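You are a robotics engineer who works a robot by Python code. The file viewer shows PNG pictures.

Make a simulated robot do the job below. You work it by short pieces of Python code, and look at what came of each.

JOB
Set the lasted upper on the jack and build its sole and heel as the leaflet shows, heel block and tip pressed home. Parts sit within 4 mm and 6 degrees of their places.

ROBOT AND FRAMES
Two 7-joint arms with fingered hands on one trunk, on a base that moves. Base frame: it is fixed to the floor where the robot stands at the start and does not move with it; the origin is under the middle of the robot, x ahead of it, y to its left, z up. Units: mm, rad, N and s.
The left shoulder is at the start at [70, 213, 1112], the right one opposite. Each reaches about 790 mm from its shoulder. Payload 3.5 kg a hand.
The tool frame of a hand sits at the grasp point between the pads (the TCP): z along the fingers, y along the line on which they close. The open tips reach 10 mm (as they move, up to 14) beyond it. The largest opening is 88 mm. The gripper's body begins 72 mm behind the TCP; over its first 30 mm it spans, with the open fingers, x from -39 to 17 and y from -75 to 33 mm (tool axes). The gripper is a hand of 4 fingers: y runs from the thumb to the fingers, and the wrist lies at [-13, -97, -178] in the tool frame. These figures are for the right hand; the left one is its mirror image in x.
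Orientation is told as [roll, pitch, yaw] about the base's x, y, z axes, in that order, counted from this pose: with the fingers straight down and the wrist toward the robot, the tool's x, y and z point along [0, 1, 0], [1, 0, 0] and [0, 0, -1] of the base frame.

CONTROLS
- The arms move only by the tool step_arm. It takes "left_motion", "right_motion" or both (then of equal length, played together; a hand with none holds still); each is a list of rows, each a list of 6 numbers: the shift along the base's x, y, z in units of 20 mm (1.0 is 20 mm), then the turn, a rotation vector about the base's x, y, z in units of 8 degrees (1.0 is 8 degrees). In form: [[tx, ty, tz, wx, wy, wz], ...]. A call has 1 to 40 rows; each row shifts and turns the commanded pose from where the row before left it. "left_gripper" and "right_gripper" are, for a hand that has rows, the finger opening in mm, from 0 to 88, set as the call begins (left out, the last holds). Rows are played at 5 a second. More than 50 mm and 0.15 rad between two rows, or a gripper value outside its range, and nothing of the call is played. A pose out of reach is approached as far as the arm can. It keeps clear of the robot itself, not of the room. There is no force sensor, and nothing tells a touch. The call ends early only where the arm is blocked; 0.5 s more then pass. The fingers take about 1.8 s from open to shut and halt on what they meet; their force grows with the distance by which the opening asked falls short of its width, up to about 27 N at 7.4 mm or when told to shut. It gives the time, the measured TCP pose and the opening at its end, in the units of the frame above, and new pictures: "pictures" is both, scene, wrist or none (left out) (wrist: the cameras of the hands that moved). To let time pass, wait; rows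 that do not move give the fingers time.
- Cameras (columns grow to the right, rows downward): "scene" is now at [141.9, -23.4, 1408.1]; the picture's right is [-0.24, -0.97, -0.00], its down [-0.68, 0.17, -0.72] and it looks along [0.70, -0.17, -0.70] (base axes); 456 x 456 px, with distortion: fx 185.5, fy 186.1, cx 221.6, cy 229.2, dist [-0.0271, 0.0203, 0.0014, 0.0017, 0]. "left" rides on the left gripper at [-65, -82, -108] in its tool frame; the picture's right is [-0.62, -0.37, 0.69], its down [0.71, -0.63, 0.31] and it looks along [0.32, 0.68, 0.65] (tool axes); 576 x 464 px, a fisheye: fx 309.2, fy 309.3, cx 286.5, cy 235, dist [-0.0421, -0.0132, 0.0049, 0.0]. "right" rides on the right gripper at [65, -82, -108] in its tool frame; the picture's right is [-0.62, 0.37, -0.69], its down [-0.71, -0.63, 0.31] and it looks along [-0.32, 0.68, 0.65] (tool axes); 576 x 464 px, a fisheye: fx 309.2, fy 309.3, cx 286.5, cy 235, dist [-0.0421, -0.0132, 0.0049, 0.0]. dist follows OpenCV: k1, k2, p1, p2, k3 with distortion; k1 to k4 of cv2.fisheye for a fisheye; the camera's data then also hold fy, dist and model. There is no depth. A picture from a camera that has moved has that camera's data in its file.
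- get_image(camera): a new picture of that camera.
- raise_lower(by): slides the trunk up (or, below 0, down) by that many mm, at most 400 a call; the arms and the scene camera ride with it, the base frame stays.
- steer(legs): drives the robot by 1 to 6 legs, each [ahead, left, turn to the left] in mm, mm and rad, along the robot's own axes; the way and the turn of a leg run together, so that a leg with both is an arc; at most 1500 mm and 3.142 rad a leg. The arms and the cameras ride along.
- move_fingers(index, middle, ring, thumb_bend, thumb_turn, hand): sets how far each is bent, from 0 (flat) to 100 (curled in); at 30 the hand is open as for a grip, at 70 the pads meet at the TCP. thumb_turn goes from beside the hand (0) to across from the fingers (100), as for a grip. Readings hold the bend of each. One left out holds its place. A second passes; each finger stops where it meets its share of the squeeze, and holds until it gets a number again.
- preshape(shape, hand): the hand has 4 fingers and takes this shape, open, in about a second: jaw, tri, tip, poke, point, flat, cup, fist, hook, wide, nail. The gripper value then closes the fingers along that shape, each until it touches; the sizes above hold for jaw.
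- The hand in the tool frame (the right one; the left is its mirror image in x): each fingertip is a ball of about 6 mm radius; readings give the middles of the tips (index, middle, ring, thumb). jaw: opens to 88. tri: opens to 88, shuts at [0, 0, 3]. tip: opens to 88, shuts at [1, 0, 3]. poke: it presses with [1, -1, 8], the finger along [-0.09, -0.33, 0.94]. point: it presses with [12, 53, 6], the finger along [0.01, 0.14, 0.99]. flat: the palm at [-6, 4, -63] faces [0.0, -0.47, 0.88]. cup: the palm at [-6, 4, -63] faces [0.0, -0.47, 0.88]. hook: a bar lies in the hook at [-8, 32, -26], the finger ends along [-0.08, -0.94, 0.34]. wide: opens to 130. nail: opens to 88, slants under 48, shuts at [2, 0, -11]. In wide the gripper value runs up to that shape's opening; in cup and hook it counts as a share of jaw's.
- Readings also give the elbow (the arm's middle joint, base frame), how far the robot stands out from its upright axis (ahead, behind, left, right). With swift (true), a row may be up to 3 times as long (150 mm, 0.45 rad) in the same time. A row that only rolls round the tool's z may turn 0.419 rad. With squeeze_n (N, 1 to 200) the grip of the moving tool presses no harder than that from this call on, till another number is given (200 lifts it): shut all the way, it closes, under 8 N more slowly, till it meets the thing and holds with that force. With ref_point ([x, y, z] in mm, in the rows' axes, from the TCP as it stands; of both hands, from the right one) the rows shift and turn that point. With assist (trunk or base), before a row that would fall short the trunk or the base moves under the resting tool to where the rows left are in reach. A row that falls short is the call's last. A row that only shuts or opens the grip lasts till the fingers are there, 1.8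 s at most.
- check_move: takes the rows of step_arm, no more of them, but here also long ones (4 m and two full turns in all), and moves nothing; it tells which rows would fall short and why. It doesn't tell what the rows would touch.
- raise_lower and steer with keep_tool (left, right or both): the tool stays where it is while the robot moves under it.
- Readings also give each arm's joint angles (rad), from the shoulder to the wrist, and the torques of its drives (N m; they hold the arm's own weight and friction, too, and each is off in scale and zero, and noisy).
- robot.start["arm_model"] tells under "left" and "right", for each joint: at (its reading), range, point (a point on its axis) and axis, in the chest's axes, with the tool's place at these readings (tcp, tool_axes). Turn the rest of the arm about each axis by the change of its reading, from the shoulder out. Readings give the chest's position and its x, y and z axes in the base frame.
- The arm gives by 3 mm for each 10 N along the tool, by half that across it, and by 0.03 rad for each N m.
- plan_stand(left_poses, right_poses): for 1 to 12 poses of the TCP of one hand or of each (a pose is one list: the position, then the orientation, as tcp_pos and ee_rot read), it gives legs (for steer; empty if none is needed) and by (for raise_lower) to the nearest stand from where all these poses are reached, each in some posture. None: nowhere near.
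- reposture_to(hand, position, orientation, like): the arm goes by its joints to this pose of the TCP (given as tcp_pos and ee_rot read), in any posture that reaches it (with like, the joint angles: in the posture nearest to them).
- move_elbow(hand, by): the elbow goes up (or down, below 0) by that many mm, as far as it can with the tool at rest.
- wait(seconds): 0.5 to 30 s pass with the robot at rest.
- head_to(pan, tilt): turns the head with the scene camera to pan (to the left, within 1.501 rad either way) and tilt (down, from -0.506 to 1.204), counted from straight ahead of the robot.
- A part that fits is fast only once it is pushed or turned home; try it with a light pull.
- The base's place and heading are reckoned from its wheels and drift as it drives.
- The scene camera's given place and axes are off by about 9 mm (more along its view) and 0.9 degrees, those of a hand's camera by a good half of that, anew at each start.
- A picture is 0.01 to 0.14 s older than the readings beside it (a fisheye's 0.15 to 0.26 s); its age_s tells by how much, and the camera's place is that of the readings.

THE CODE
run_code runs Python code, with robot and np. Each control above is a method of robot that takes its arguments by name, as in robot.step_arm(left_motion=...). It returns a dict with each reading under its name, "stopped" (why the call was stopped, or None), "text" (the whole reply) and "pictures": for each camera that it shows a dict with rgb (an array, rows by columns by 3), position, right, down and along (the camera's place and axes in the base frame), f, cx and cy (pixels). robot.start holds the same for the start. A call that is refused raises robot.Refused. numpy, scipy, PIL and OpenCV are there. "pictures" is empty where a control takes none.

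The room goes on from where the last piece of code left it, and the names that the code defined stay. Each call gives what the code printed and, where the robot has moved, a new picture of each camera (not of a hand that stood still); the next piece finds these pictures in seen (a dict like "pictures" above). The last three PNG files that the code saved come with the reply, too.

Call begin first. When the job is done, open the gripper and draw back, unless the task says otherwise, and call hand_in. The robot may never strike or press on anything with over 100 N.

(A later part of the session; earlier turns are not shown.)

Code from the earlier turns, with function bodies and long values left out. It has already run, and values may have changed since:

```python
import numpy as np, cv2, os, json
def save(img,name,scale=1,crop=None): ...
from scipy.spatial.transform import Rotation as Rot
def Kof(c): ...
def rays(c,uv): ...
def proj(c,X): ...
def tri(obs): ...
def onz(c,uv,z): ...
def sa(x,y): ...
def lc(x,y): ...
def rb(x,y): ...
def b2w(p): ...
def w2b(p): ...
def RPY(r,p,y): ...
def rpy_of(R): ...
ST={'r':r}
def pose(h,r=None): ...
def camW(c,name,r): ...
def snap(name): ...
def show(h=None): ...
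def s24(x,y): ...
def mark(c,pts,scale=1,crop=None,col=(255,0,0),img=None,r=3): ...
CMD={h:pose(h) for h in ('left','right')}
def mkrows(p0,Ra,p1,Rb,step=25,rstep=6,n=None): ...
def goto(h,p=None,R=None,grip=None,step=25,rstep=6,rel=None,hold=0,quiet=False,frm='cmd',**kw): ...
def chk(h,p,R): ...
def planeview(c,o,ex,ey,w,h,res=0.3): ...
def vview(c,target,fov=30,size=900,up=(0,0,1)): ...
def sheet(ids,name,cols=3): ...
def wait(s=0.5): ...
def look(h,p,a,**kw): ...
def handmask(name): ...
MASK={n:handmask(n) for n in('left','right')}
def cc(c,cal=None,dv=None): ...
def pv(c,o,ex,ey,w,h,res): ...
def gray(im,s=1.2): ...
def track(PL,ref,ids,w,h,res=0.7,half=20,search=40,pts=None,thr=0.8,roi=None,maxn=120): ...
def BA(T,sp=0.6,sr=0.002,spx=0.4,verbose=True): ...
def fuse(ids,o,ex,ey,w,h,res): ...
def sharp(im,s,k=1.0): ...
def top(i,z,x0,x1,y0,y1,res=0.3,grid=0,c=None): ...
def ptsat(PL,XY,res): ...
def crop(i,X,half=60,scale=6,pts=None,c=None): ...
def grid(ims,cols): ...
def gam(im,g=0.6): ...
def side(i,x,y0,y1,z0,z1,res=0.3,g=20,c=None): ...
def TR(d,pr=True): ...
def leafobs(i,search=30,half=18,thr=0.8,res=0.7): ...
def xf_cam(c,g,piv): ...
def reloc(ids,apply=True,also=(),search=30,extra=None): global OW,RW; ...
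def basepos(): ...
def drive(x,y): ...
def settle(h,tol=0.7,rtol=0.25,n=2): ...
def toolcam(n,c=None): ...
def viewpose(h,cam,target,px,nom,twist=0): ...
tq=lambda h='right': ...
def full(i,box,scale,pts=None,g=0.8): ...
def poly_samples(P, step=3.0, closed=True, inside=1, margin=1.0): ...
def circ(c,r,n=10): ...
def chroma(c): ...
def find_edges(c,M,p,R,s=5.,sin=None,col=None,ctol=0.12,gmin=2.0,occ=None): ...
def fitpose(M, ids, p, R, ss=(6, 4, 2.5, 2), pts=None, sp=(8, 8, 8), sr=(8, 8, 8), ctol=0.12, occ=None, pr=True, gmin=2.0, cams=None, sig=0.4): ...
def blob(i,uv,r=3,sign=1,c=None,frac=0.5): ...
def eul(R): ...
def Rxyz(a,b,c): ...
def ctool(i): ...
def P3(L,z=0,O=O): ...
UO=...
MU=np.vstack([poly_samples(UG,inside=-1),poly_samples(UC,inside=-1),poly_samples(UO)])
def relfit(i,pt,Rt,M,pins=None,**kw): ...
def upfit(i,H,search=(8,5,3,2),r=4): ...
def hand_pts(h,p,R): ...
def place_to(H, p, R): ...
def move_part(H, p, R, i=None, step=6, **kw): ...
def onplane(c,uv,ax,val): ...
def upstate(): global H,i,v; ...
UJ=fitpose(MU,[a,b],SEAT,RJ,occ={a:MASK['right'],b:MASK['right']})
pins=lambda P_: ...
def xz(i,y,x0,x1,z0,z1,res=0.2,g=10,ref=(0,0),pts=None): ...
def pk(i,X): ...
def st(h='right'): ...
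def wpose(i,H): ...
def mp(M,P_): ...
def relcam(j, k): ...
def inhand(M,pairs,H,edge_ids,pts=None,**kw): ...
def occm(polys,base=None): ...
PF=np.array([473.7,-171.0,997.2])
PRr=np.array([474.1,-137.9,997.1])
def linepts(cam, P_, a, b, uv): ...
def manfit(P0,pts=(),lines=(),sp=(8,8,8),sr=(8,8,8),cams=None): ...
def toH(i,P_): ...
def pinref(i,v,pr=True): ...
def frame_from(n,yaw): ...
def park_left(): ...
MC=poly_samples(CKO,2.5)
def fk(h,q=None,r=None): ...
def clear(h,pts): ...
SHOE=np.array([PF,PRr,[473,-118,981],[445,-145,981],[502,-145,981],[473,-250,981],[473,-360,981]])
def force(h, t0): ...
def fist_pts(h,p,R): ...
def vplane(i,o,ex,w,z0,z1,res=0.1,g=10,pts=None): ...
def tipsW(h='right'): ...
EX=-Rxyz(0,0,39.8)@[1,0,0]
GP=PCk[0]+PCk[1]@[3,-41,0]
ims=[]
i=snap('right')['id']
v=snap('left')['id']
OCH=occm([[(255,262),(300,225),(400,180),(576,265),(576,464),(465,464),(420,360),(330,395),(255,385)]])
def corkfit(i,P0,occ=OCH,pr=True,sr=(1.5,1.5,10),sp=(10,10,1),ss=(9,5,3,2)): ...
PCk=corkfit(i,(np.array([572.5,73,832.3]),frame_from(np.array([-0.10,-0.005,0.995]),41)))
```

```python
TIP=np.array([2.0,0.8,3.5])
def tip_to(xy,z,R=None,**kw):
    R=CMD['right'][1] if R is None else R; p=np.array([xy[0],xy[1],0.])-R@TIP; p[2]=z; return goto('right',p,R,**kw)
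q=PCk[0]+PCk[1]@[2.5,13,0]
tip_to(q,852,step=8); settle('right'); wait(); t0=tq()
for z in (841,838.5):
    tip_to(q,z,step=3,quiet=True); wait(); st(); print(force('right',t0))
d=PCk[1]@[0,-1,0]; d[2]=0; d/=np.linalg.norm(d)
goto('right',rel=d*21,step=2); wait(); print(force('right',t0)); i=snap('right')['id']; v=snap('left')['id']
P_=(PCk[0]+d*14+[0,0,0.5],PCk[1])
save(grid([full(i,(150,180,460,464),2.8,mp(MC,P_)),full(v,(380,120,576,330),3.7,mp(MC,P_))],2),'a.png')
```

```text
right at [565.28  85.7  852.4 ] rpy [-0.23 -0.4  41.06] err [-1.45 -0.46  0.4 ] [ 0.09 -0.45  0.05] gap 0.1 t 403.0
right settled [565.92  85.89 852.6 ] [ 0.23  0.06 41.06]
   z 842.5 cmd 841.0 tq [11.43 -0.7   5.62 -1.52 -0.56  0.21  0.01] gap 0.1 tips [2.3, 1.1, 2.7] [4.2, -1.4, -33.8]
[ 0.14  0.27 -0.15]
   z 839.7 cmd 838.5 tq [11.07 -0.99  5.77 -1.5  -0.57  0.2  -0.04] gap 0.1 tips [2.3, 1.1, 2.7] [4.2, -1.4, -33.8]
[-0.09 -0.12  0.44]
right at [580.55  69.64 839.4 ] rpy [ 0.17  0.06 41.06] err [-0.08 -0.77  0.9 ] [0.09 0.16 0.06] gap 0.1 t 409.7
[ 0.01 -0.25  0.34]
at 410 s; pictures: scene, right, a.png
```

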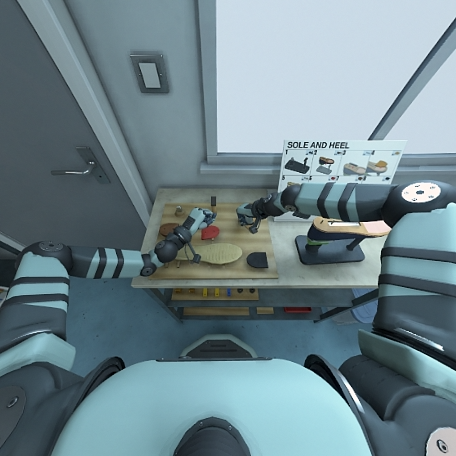

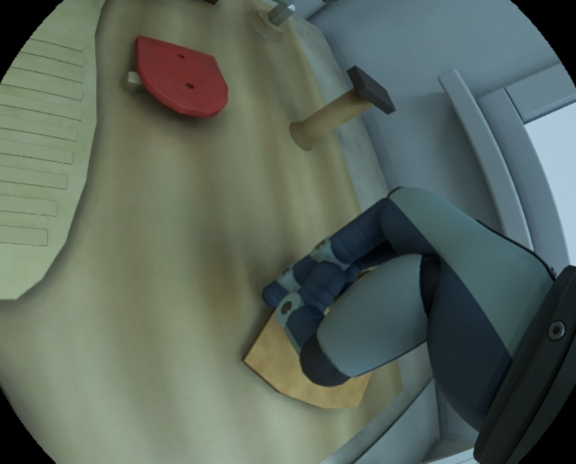

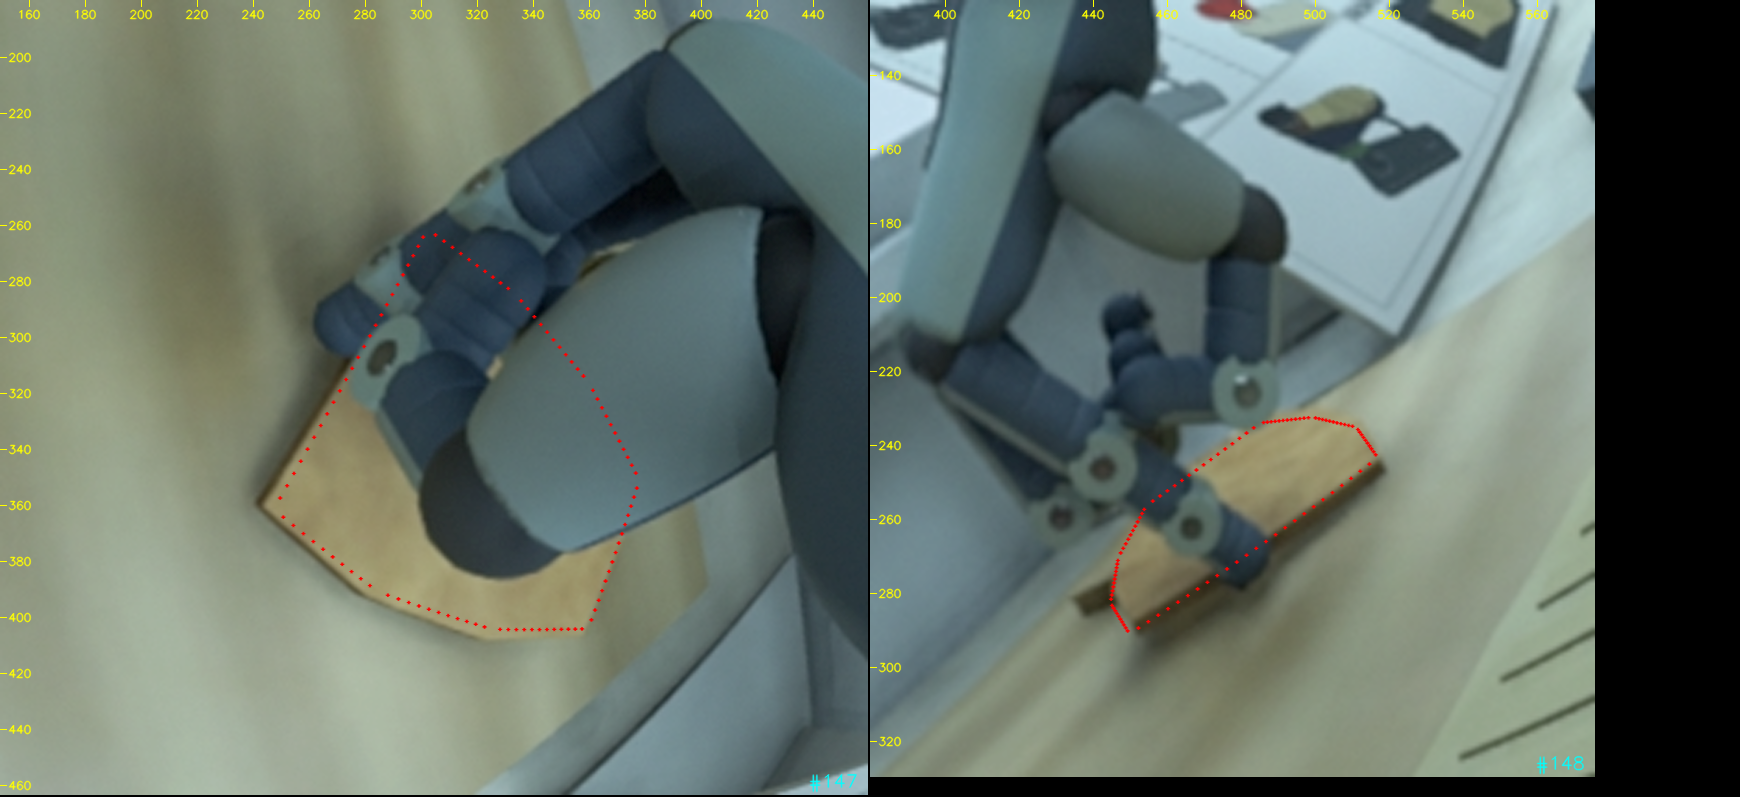

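```python
d2=Rxyz(0,0,-40)@[1,0,0]
goto('right',rel=d2*24+[0,0,-0.5],step=2); wait(); print(force('right',t0)); i0=snap('right')['id']; v0=snap('left')['id']
goto('right',rel=-d2*4+[0,0,8],step=3,quiet=True); goto('right',[620,20,905],step=8); wait(); i=snap('right')['id']; v=snap('left')['id']
P_=(PCk[0]+d*12.5+d2*24+[0,0,1.5],PCk[1])
save(grid([top(i,836,560,700,-40,90,0.2,10),full(v,(380,120,576,330),3.3,mp(MC,P_))],2),'a.png')
```

```text
right at [599.97  54.08 839.  ] rpy [ 0.23  0.06 41.06] err [ 0.96 -0.91  1.  ] [0.14 0.19 0.06] gap 0.1 t 413.2
[ 0.13  0.06 -0.38]
right at [621.07  19.04 907.  ] rpy [ 0.23  0.23 41.06] err [ 1.07 -0.96  2.  ] [0.02 0.32 0.05] gap 0.1 t 417.1
at 418 s; pictures: scene, right, a.png
```

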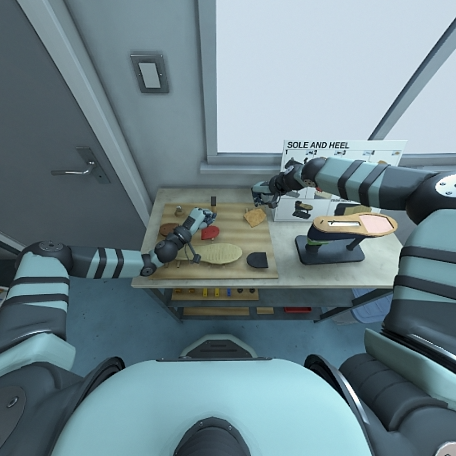

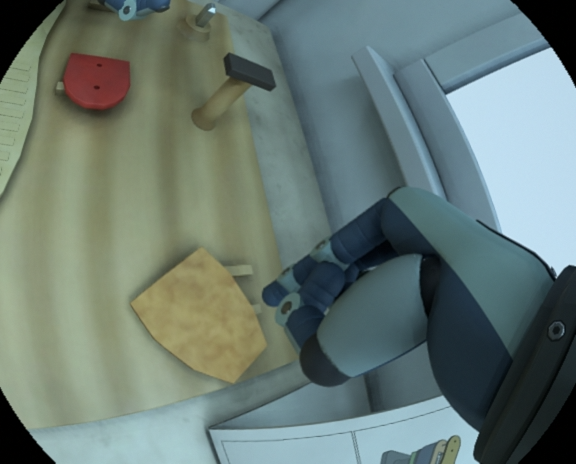

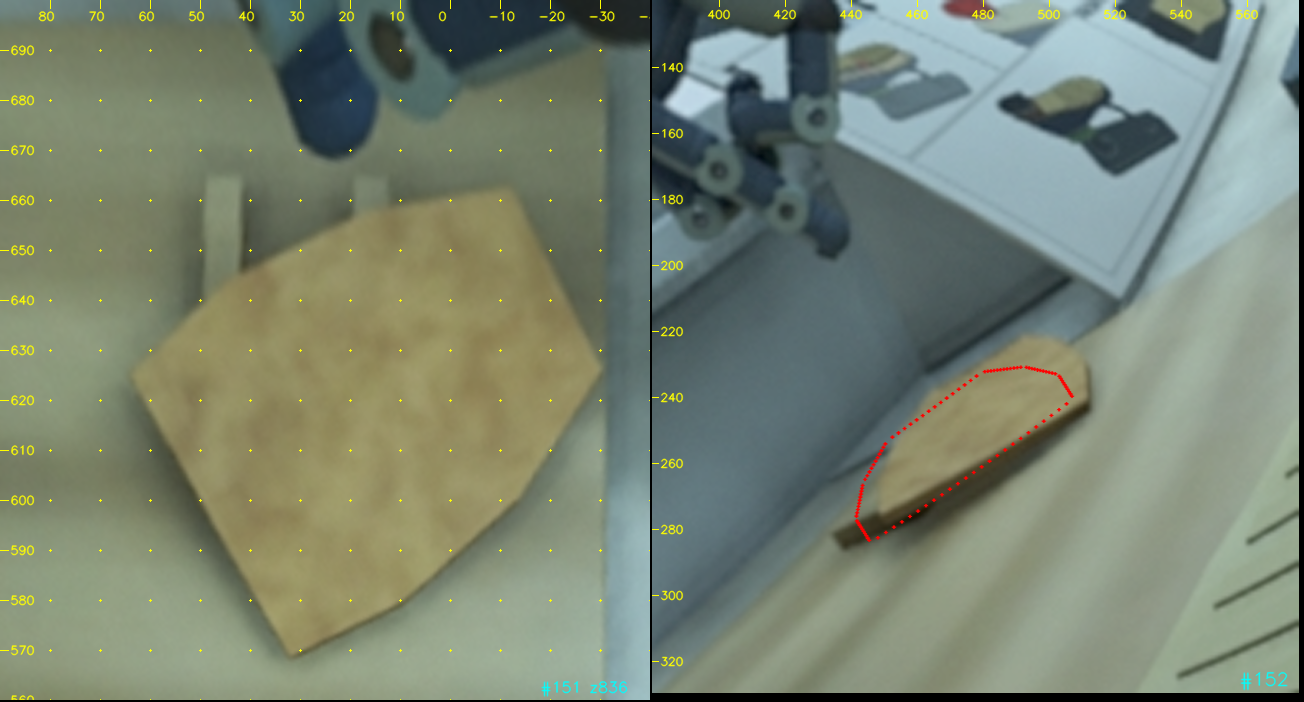

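```python
PCk=corkfit(i,(np.array([597.5,47.5,833.5]),frame_from(np.array([-0.15,0,0.99]),29.3)),sr=(3,3,5),sp=(5,5,1.5),ss=(6,3,2))
q=PCk[0]+PCk[1]@[-30.5,-37,0]; d3=Rxyz(0,0,38)@[1,0,0]; print(q)
Rp=RPY(0,-15,38)
tip_to(q-d3*14,880,Rp,step=10); tip_to(q-d3*14,850,step=8); settle('right'); wait(); t0=tq()
for z in (841,838.5):
    tip_to(q-d3*14,z,step=3,quiet=True); wait(); st(); print(force('right',t0))
goto('right',rel=d3*22,step=2); wait(); print(force('right',t0)); i=snap('right')['id']; v=snap('left')['id']
save(grid([top(i,836,560,700,-40,90,0.2,10),full(v,(380,120,576,330),3.3)],2),'a.png')
```

```text
fit p [597.39  48.19 833.46] rot [-4.25 -7.32 30.11] sd [0.22 0.09 0.65 0.3  0.62 0.18] {151: (91, 0.16)}
   COM [618.24  16.47 836.58]
[589.4    0.9  832.29]
right at [578.02 -10.72 881.7 ] rpy [  0.52 -15.3   37.62] err [-0.25 -0.38  1.7 ] [ 0.58  0.07 -0.25] gap 0.1 t 419.3
STOPPED stopped in row 4 (right hand): the arm was blocked; the commanded pose is now the measured one
right at [589.19   6.22 886.1 ] rpy [ -0.74 -17.82  38.53] err [10.92 16.55 36.1 ] [ 1.18 -2.66  0.32] gap 0.1 t 421.4
right settled [589.19   6.22 886.1 ] [ -0.74 -17.82  38.53]
STOPPED stopped in row 12 (right hand): the arm was blocked; the commanded pose is now the measured one
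   z 886.6 cmd 886.1 tq [ 9.83 -2.48  6.55 -1.03 -0.96  0.09 -0.03] gap 0.1 tips [2.3, 1.1, 2.7] [4.2, -1.4, -33.8]
[ 1.03  1.43 -1.75]
STOPPED stopped in row 12 (right hand): the arm was blocked; the commanded pose is now the measured one
   z 888.9 cmd 887.7 tq [ 9.78 -2.09  6.56 -0.6  -0.94  0.12 -0.05] gap 0.1 tips [2.3, 1.1, 2.7] [4.2, -1.4, -33.8]
[ 1.84  2.02 -2.25]
right at [610.55  30.31 886.4 ] rpy [ -2.64 -22.4   40.48] err [-0.14  0.11 -1.3 ] [ 0.08 -0.01 -0.04] gap 0.1 t 432.6
[ 1.92  2.52 -2.53]
at 433 s; pictures: scene, right, a.png
```

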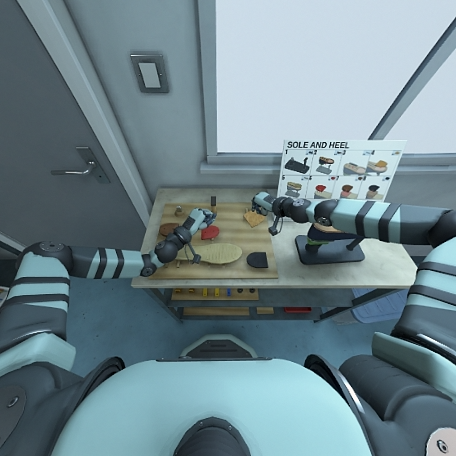

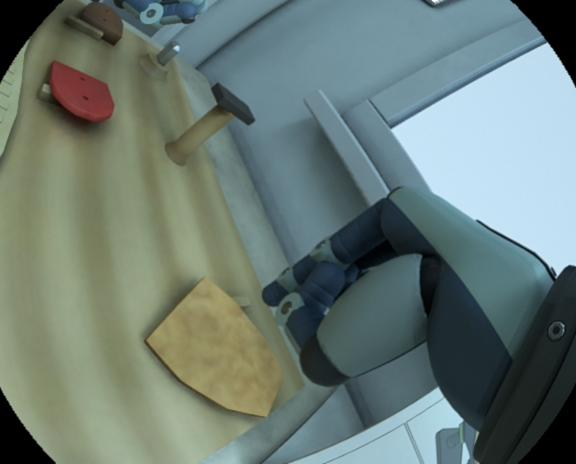

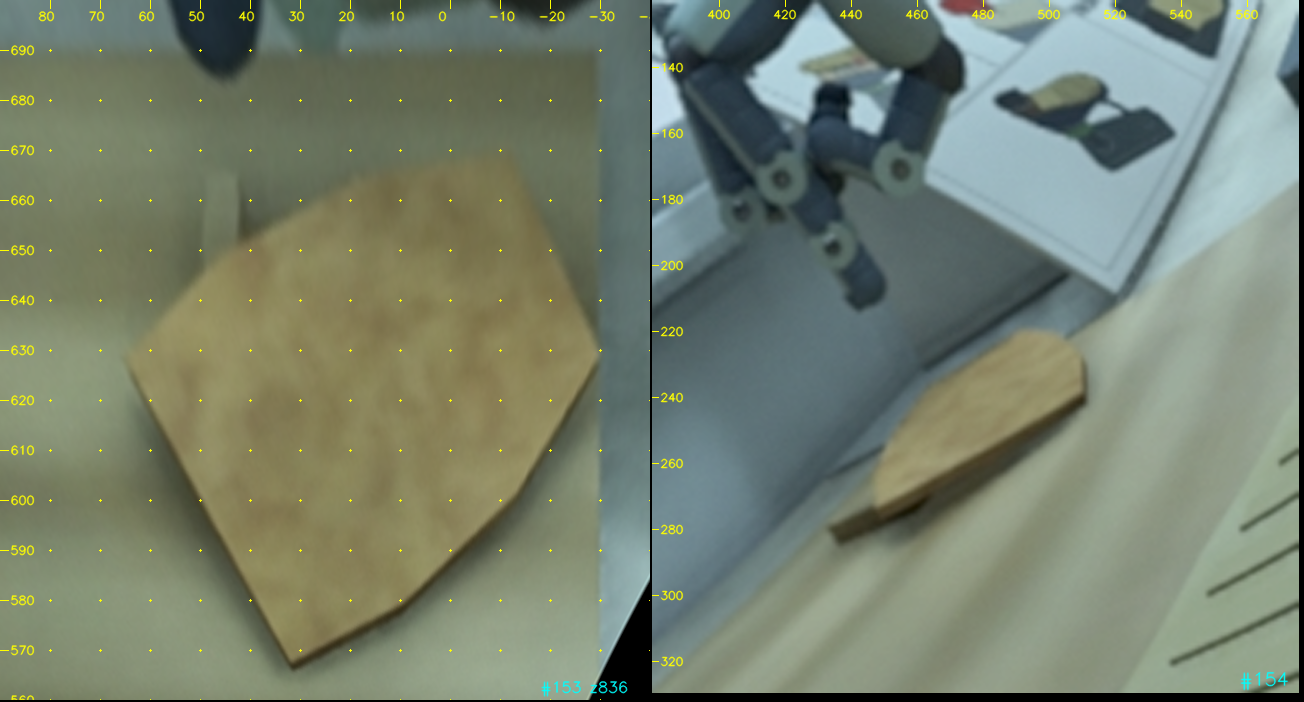

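```python
print('clearance now',clear('right',SHOE),fk('right')[0][3:])
_goto=goto
class Blocked(Exception): pass
def goto(h,*a,**k):
    r=_goto(h,*a,**k)
    if r['stopped']: raise Blocked(r['stopped'])
    return r
goto('right',rel=[0,0,90],step=10); goto('right',[590,20,1050],RPY(0,0,10),step=12)
goto('right',[520,-90,1070],RPY(0,0,0),step=15)
a=look('right',[490,-215,1050],(0,0,0)); b=look('right',[475,-280,1060],(0,0,10))
reloc([a,b])
U2=fitpose(MU,[a,b],*UJ,occ={a:MASK['right'],b:MASK['right']}); print('before',UJ[0],eul(UJ[1]))
for X in (PF,PRr): TR({j:blob(j,pk(j,X),3) for j in (a,b)})
save(grid([top(j,980.5,420,530,-380,-105,0.2,10) for j in (a,b)],1),'a.png')
save(grid([top(j,835,400,560,-370,-100,0.3,20) for j in (b,74)],1),'b.png')
```

```text
clearance now 56.90568652046606 [[ 301.32 -239.31 1172.96]
 [ 449.7  -119.68 1056.2 ]
 [ 490.89  -74.48 1017.6 ]
 [ 528.28  -45.42  989.58]
 [ 608.13   30.7   889.6 ]]
right at [611.26  30.9  977.5 ] rpy [ -2.75 -22.4   40.43] err [ 0.57  0.69 -0.2 ] [-0.   -0.08 -0.14] gap 0.1 t 435.4
right at [ 590.49   21.22 1051.3 ] rpy [0.29 0.   9.89] err [0.49 1.22 1.3 ] [ 0.28  0.05 -0.11] gap 0.1 t 437.2
right at [ 519.93  -90.73 1069.4 ] rpy [ 0.06 -0.17  0.09] err [-0.07 -0.73 -0.6 ] [ 0.06 -0.17  0.09] gap 0.1 t 439.6
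right at [ 488.56 -214.29 1050.3 ] rpy [ 0.11 -0.23  0.2 ] err [-1.44  0.71  0.3 ] [ 0.11 -0.23  0.2 ] gap 0.1 t 441.2
right at [ 474.41 -279.22 1060.6 ] rpy [0.06 0.   9.77] err [-0.59  0.78  0.6 ] [ 0.06  0.01 -0.23] gap 0.1 t 442.8
reloc shift [0.25 1.  ] yaw -0.02 {155: 62, 156: 72} cost 64.1
   155 [-0.32  0.27  0.58] [ 0.07 -0.08  0.01]
   156 [ 0.32 -0.27 -0.8 ] [-0.01  0.05 -0.03]
fit p [ 473.3  -172.03  980.92] rot [-0.31  0.23 -1.47] sd [0.06 0.05 0.13 0.05 0.13 0.03] {155: (273, 0.32), 156: (298, 0.37)}
before [ 473.62 -171.47  980.44] [-0.34 -0.33 -0.93]
[ 472.8  -171.71  999.09] [0.1, 0.1]
[ 473.62 -138.87  998.94] [0.1, 0.1]
at 443 s; pictures: scene, right, a.png, b.png
```

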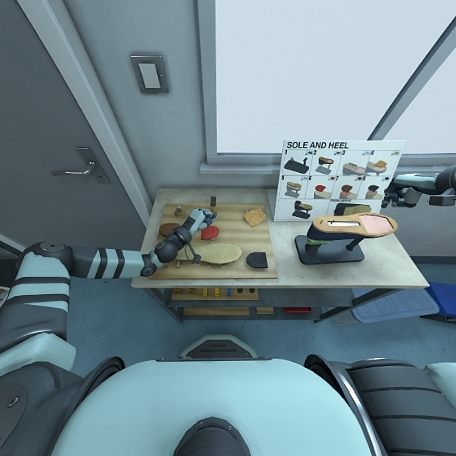

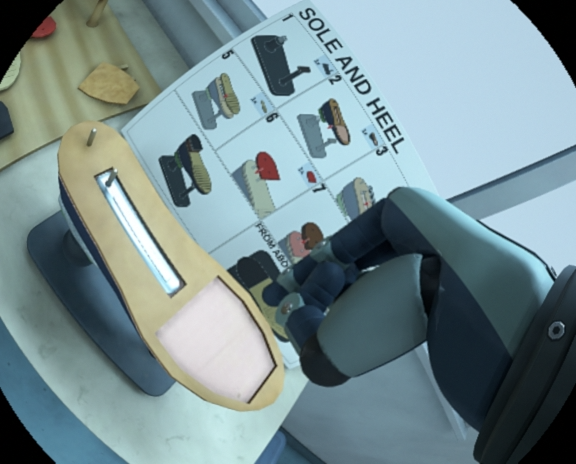

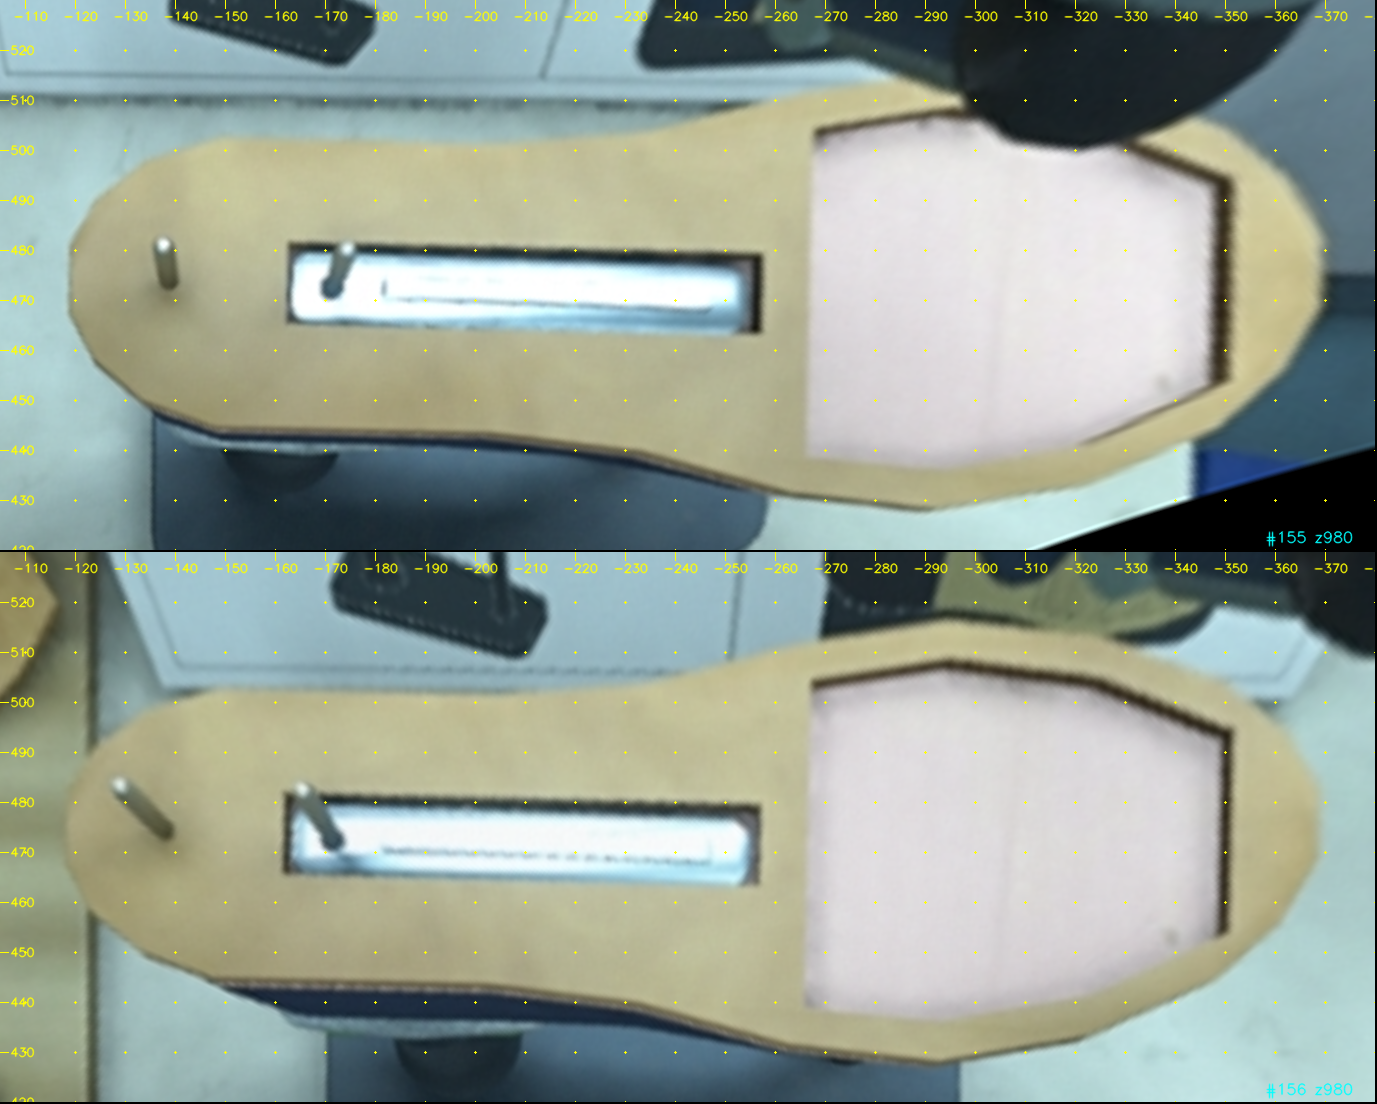

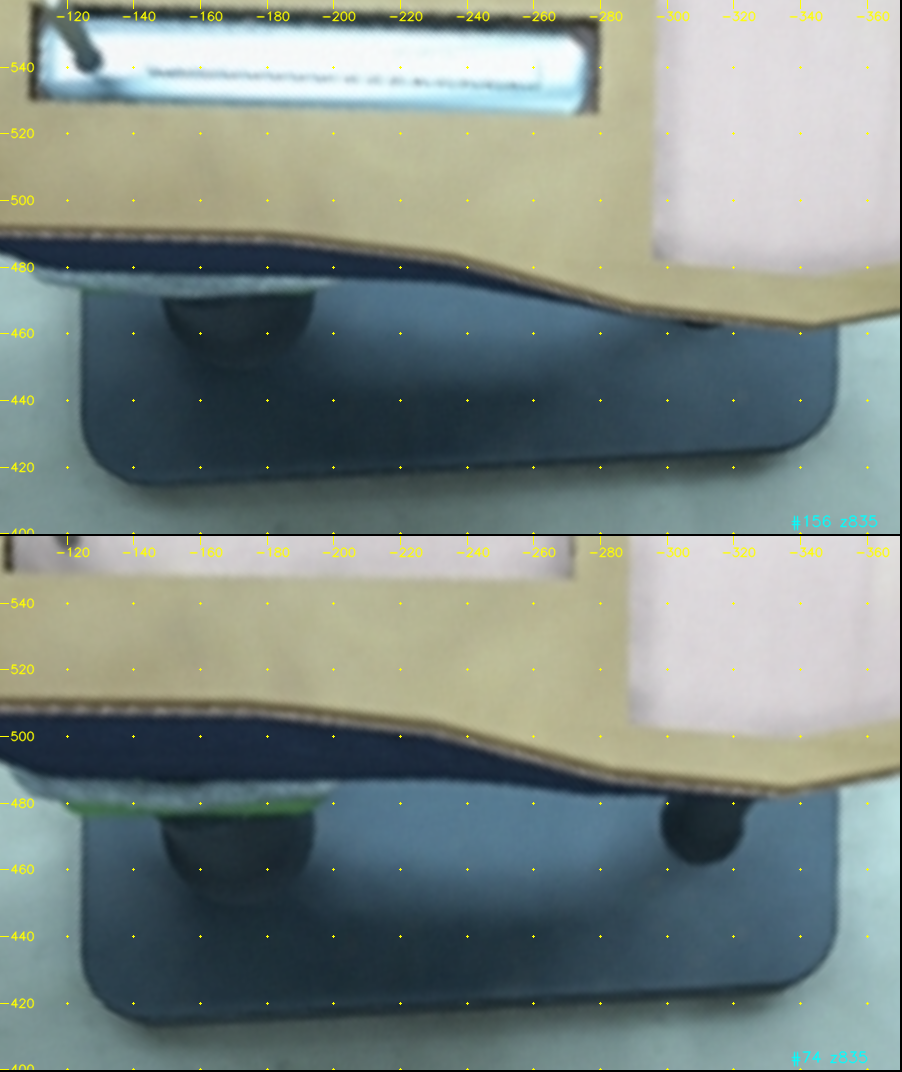

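```python
UJ=U2
def shoepts():
    P_=UJ[0]+poly_samples(UO,15)[:,:3]@UJ[1].T
    return np.vstack([P_+[0,0,SHOETOP[0]],PF+[0,0,SHOETOP[1]],PRr+[0,0,SHOETOP[1]]])
SHOETOP=[0,0]
def armclear(h,p,R):
    s=-1 if h=='left' else 1
    a=p+R@(np.array([-8,-25,-85])*[s,1,1]); w=p+R@(np.array([-13,-97,-178])*[s,1,1]); e=b2w(ST['r'][h+'_elbow'])
    cam=p+R@(np.array([65,-82,-108])*[s,1,1])
    seg=np.vstack([np.linspace(a,w,8),np.linspace(w,w+(e-w)*0.7,8)])
    ob=np.vstack([shoepts(),[[630,184,897],[672,184,897],[648,323,867]]])
    d=min(np.linalg.norm(seg[:,None]-ob[None],axis=2).min()-55,np.linalg.norm(ob-cam,axis=1).min()-30)
    return min(d,seg[:,2].min()-45-845)
def goto(h,p=None,R=None,rel=None,**k):
    p0,Ra=CMD[h]; p1=p0+np.array(rel,float) if rel is not None else (p0 if p is None else np.array(p,float)); Rb=Ra if R is None else R
    w=Rot.from_matrix(Rb@Ra.T).as_rotvec()
    cl=[armclear(h,p0+(p1-p0)*t,Rot.from_rotvec(w*t).as_matrix()@Ra) for t in np.linspace(0,1,8)]
    if min(cl[1:])<10 and min(cl[1:])<cl[0]-1: raise Blocked('too close: %s'%np.round(cl))
    r=_goto(h,p1,Rb,**k)
    if r['stopped']: raise Blocked(r['stopped'])
    return r
print('old pose clearance',armclear('right',np.array([578,-10,880.]),RPY(0,-15,38)))
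goto('right',[540,-80,1070],RPY(0,0,-10),step=20); goto('right',[585,-5,1030],RPY(0,0,-20),step=15)
Rp=RPY(0,0,-20)
tip_to(q-d3*14,880,Rp,step=12); print(armclear('right',*CMD['right']),clear('right',SHOE))
tip_to(q-d3*14,850,step=8); settle('right'); wait(); t0=tq(); print(armclear('right',*CMD['right']),clear('right',SHOE))
i=snap('right')['id']; v=snap('left')['id']
save(grid([full(i,(150,180,460,464),2.8,mp(MC,PCk)),full(v,(380,120,576,330),3.7,mp(MC,PCk))],2),'a.png')
```

```text
old pose clearance -11.84896359533532
right at [ 537.95  -78.83 1067.4 ] rpy [-0.29  0.11 -9.9 ] err [-2.05  1.17 -2.6 ] [-0.26  0.16  0.1 ] gap 0.1 t 445.9
right at [ 583.5    -4.56 1030.  ] rpy [ -0.17  -0.06 -19.93] err [-1.5   0.44 -0.  ] [-0.18  0.    0.07] gap 0.1 t 447.9
right at [576.26  -7.66 880.5 ] rpy [ -0.17  -0.17 -19.93] err [-0.66  1.67  0.5 ] [-0.22 -0.1   0.07] gap 0.1 t 451.0
72.68536995249758 130.72952533397256
right at [576.13  -7.84 850.9 ] rpy [ -0.17  -0.06 -19.93] err [-0.8   1.49  0.9 ] [-0.18  0.    0.07] gap 0.1 t 452.2
right settled [576.57 -11.17 848.6 ] [  0.17   0.06 -20.04]
45.0 123.33694484945852
at 454 s; pictures: scene, right, a.png
```

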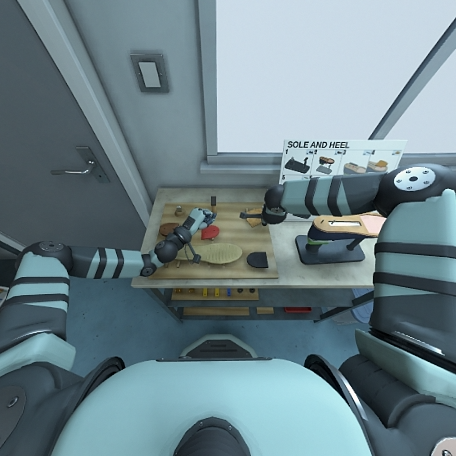

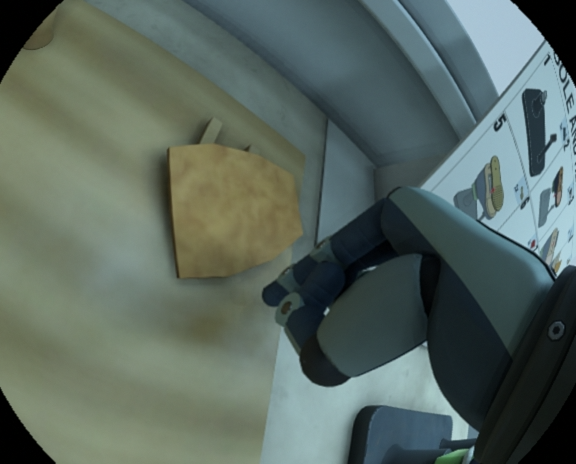

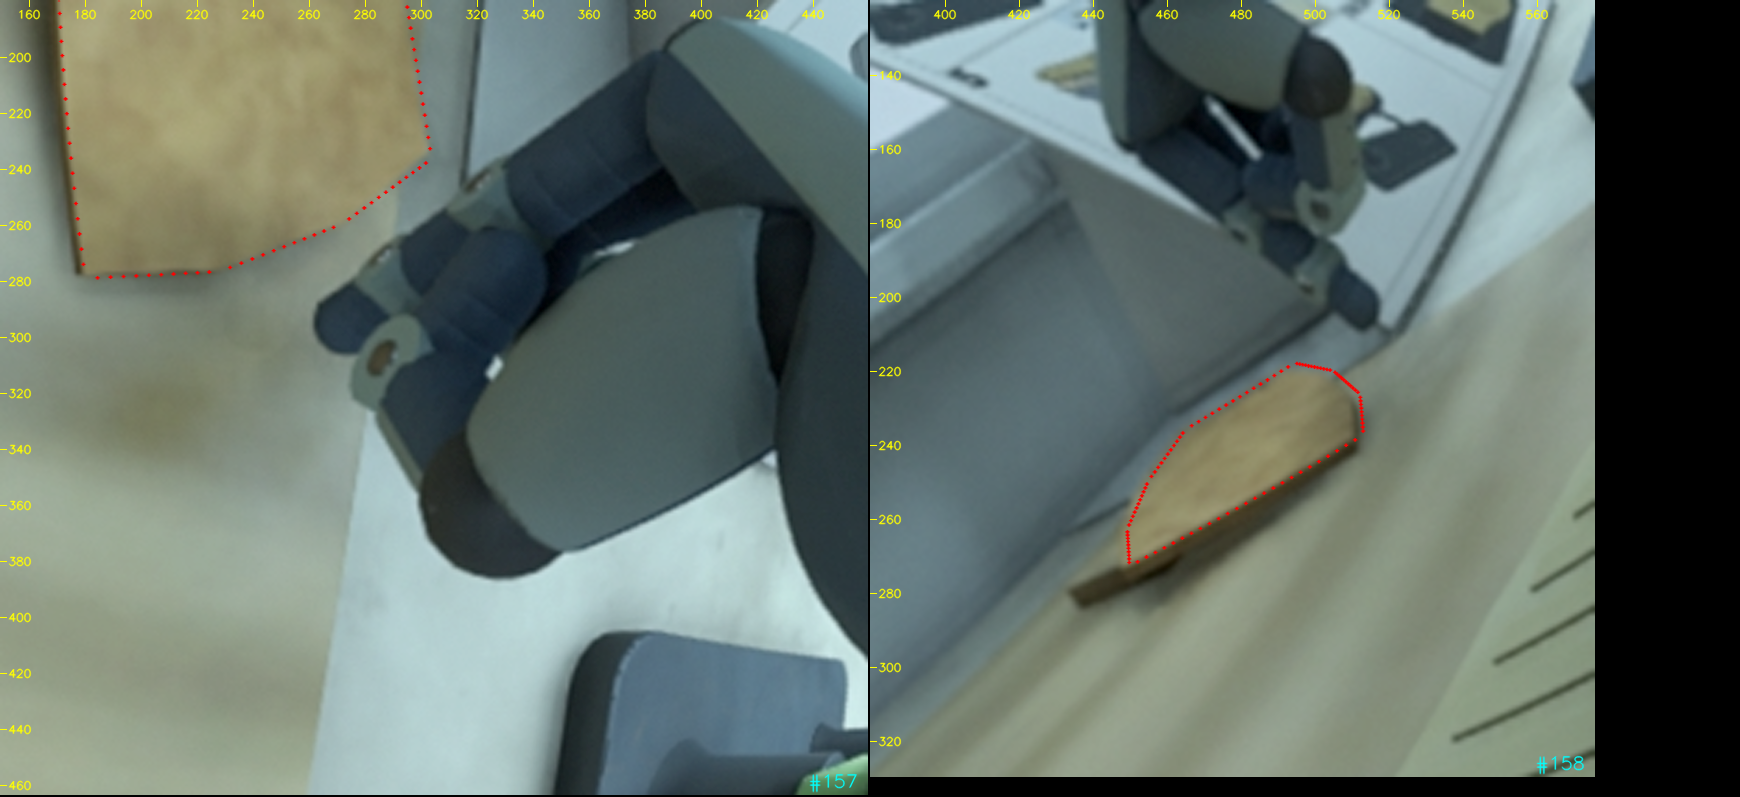

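```python
for z in (841,839):
    tip_to(q-d3*14,z,step=3,quiet=True); wait(); st(); print(force('right',t0))
ims=[]
for L_ in (22,12):
    goto('right',rel=d3*L_,step=2); wait(); print(force('right',t0)); i=snap('right')['id']; v=snap('left')['id']
    ims+=[top(i,838,570,710,-40,100,0.25,10),full(v,(380,150,576,330),3.1)]
save(grid(ims,2),'a.png')
```

```text
z 840.9 cmd 841.0 tq [11.26 -0.68  4.76 -1.61  0.05  0.46 -0.06] gap 0.1 tips [2.3, 1.1, 2.7] [4.2, -1.4, -33.8]
[ 0.27  0.06 -0.4 ]
   z 838.6 cmd 839.0 tq [11.15 -0.84  4.54 -1.47  0.02  0.5  -0.06] gap 0.1 tips [2.3, 1.1, 2.7] [4.2, -1.4, -33.8]
[-0.22  0.09  0.3 ]
right at [593.09   3.82 839.5 ] rpy [  0.17   0.06 -20.04] err [-1.18 -0.4   0.5 ] [ 0.18 -0.01 -0.04] gap 0.1 t 459.5
[-0.2   0.21  0.04]
right at [601.82  10.21 837.5 ] rpy [  0.17   0.06 -20.04] err [-1.9  -1.39 -1.5 ] [ 0.18 -0.01 -0.04] gap 0.1 t 461.5
[-0.17  0.19 -0.28]
at 462 s; pictures: scene, right, a.png
```

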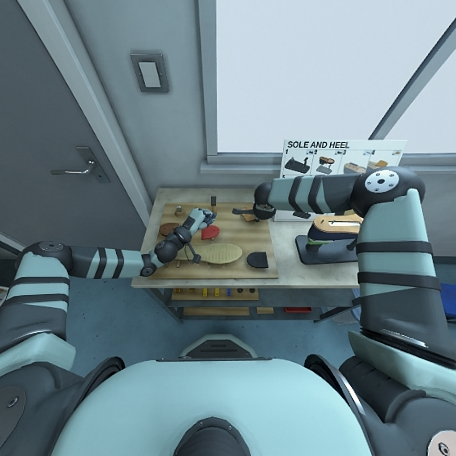

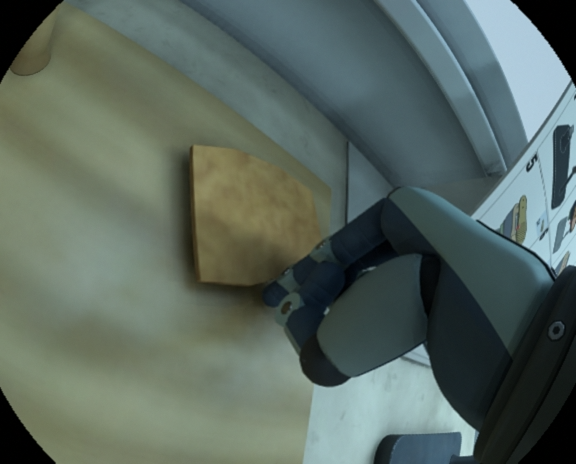

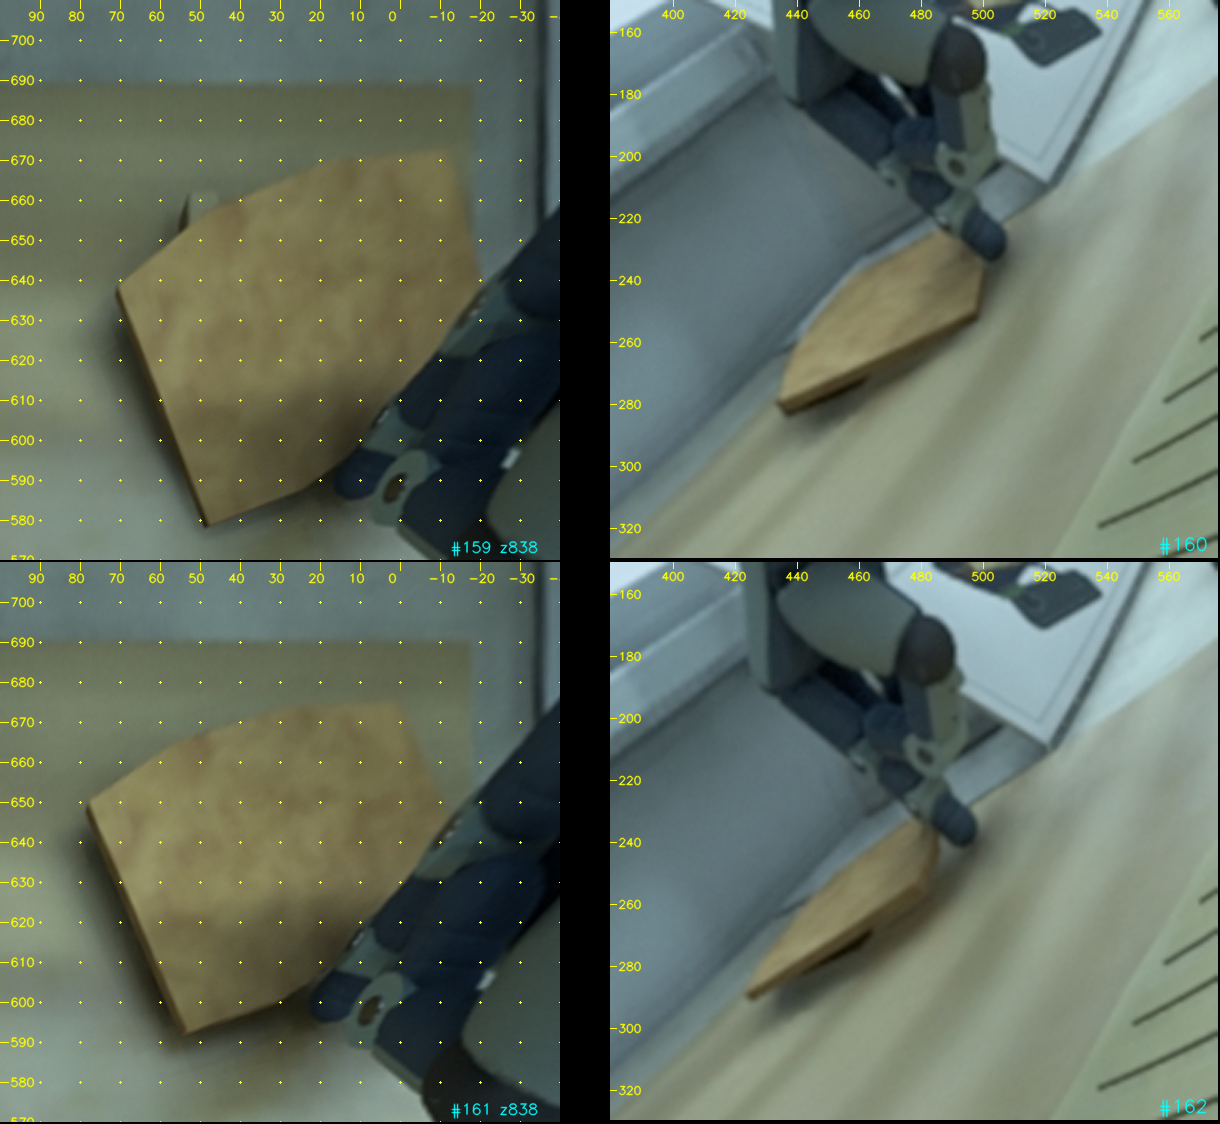

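```python
goto('right',rel=Rxyz(0,0,30)@[7,0,0],step=1.5); wait()
goto('right',rel=[-4,-2,3],step=2,quiet=True); goto('right',rel=[0,0,50],step=8,quiet=True)
goto('right',[640,35,905],RPY(0,0,22),step=8)
ST['r']=robot.preshape(shape='tri',hand='right'); wait(); i=snap('right')['id']; v=snap('left')['id']
PCk=corkfit(i,(np.array([627,68.5,837.7]),Rxyz(0,0,23)),occ=MASK['right'],sr=(1,1,8),sp=(8,8,.7))
save(grid([full(i,(100,180,460,464),2.5,mp(MC,PCk)),full(v,(380,150,576,330),3.9,mp(MC,PCk))],2),'a.png')
```

```text
right at [607.92  14.32 837.9 ] rpy [  0.17   0.06 -20.04] err [-1.87 -0.78 -1.1 ] [ 0.18 -0.01 -0.04] gap 0.1 t 463.5
right at [638.49  35.38 904.4 ] rpy [-0.23  0.11 22.18] err [-1.51  0.38 -0.6 ] [-0.26  0.02  0.18] gap 0.1 t 468.6
fit p [627.51  70.2  838.21] rot [ 0.14 -0.49 21.93] sd [0.19 0.06 0.42 0.18 0.31 0.13] {163: (93, 0.14)}
   COM [644.01  35.88 838.14]
at 470 s; pictures: scene, right, a.png
```

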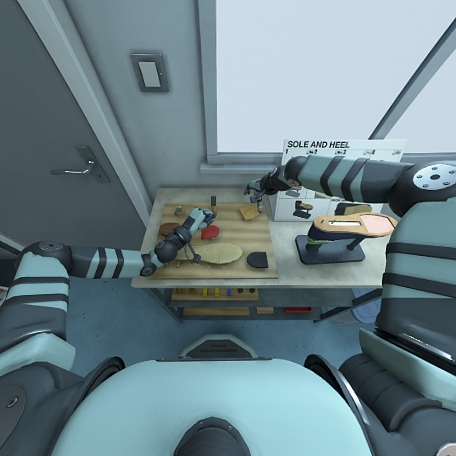

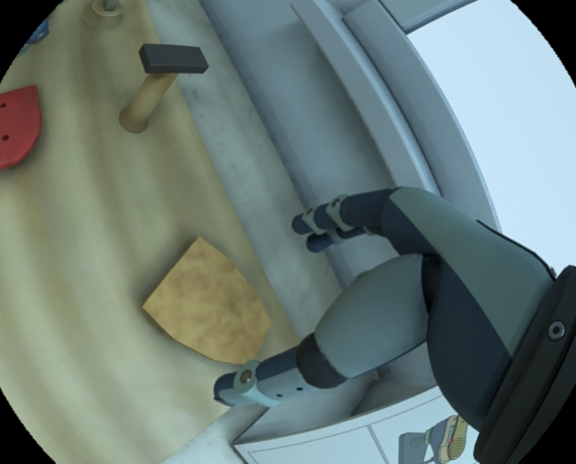

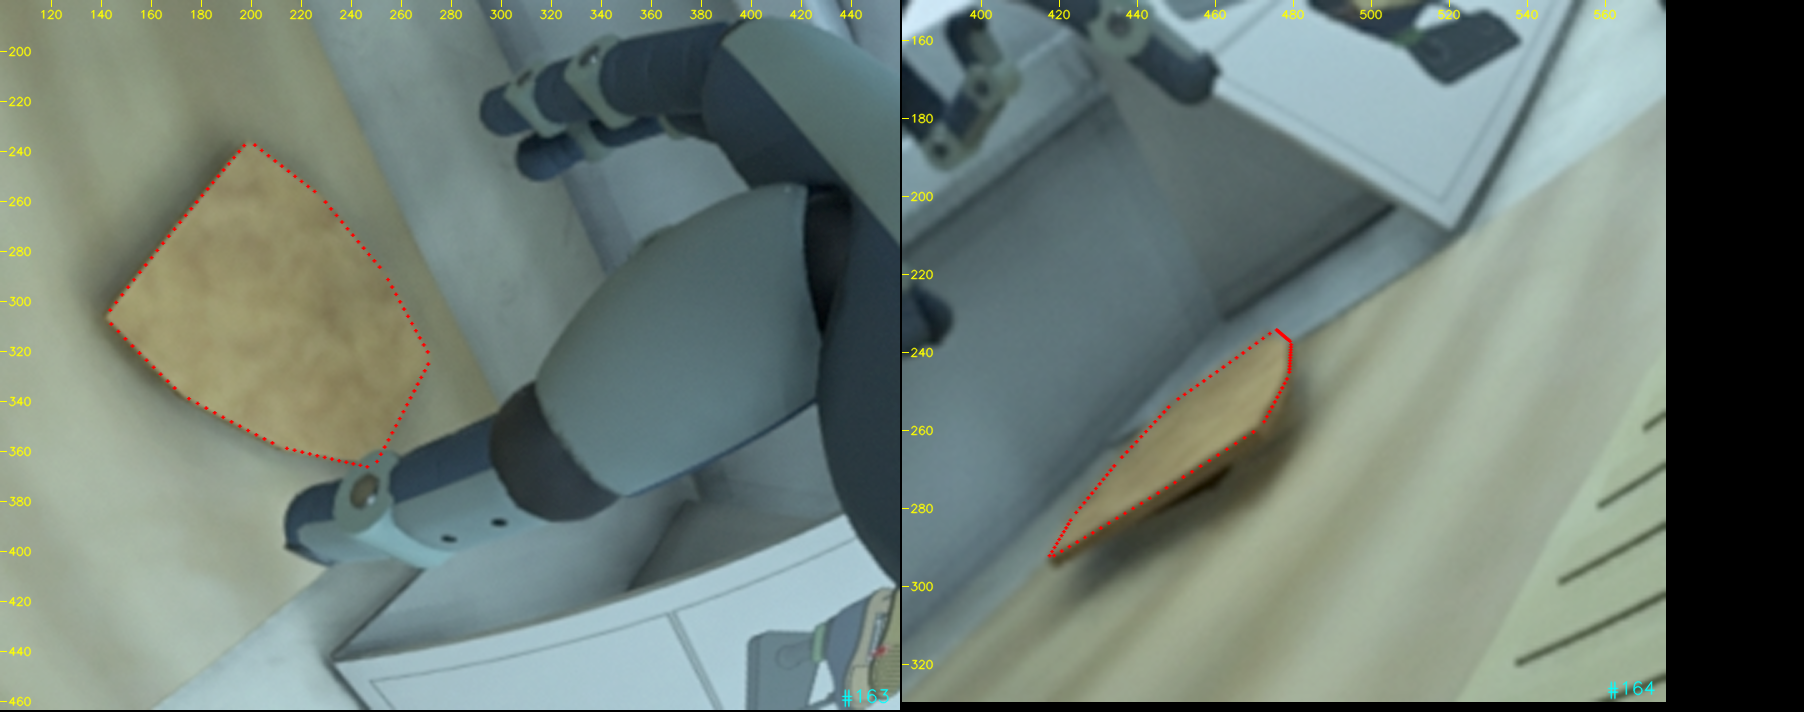

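```python
GR=RPY(0,0,21.9); GP=PCk[0]+PCk[1]@[1.3,-26.5,0]; GP[2]=838.6; EX=-Rxyz(0,0,21.9)@[1,0,0]
goto('right',GP+[0,0,20],GR,step=8,grip=80); settle('right'); wait(); t0=tq()
for dz in (5,1.5,0):
    goto('right',GP+[0,0,dz],step=3,quiet=True); wait(); st(); F=force('right',t0); print('   F',F)
    if F[2]>2: break
ims=[]; i=snap('right')['id']; v=snap('left')['id']; ims+=[full(i,(180,190,400,420),2.6,mp(MC,PCk)),full(v,(390,200,520,320),5)]
goto('right',grip=64.5,squeeze_n=3,hold=5,quiet=True); wait(1); st(); print(ST['r']['right_fingertips'])
i=snap('right')['id']; v=snap('left')['id']; ims+=[full(i,(180,190,400,420),2.6,mp(MC,PCk)),full(v,(390,200,520,320),5)]
save(grid(ims,2),'a.png')
```

```text
right at [638.11  45.39 857.6 ] rpy [-0.29  0.06 21.9 ] err [-0.5  -0.71 -1.  ] [-0.29 -0.05 -0.  ] gap 79.1 t 471.5
right settled [638.87  46.27 860.3 ] [ 0.29  0.06 21.95]
   z 844.8 cmd 843.6 tq [12.48 -0.49  5.35 -2.05 -0.51  0.32 -0.03] gap 79.1 tips [7.1, 46.4, 2.7] [-0.5, -46.9, 2.0]
   F [ 0.66  0.5  -1.32]
   z 841.2 cmd 840.1 tq [12.38 -0.63  5.16 -1.84 -0.51  0.34 -0.05] gap 79.1 tips [7.1, 46.4, 2.7] [-0.5, -46.9, 2.0]
   F [ 0.33  0.33 -0.64]
   z 839.3 cmd 838.6 tq [12.29 -0.97  4.99 -2.15 -0.52  0.33 -0.02] gap 79.1 tips [7.1, 46.4, 2.7] [-0.5, -46.9, 2.0]
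   F [-0.02  0.21 -0.2 ]
   z 839.3 cmd 838.6 tq [12.36 -0.71  5.16 -1.93 -0.5   0.31  0.  ] gap 62.3 tips [7.2, 39.4, 3.3] [0.4, -40.1, 1.5]
[[7.2, 39.4, 3.3], [-6.6, 39.7, 3.1], [-21.1, -6.0, -48.4], [0.4, -40.1, 1.5]]
at 480 s; pictures: scene, right, a.png
```

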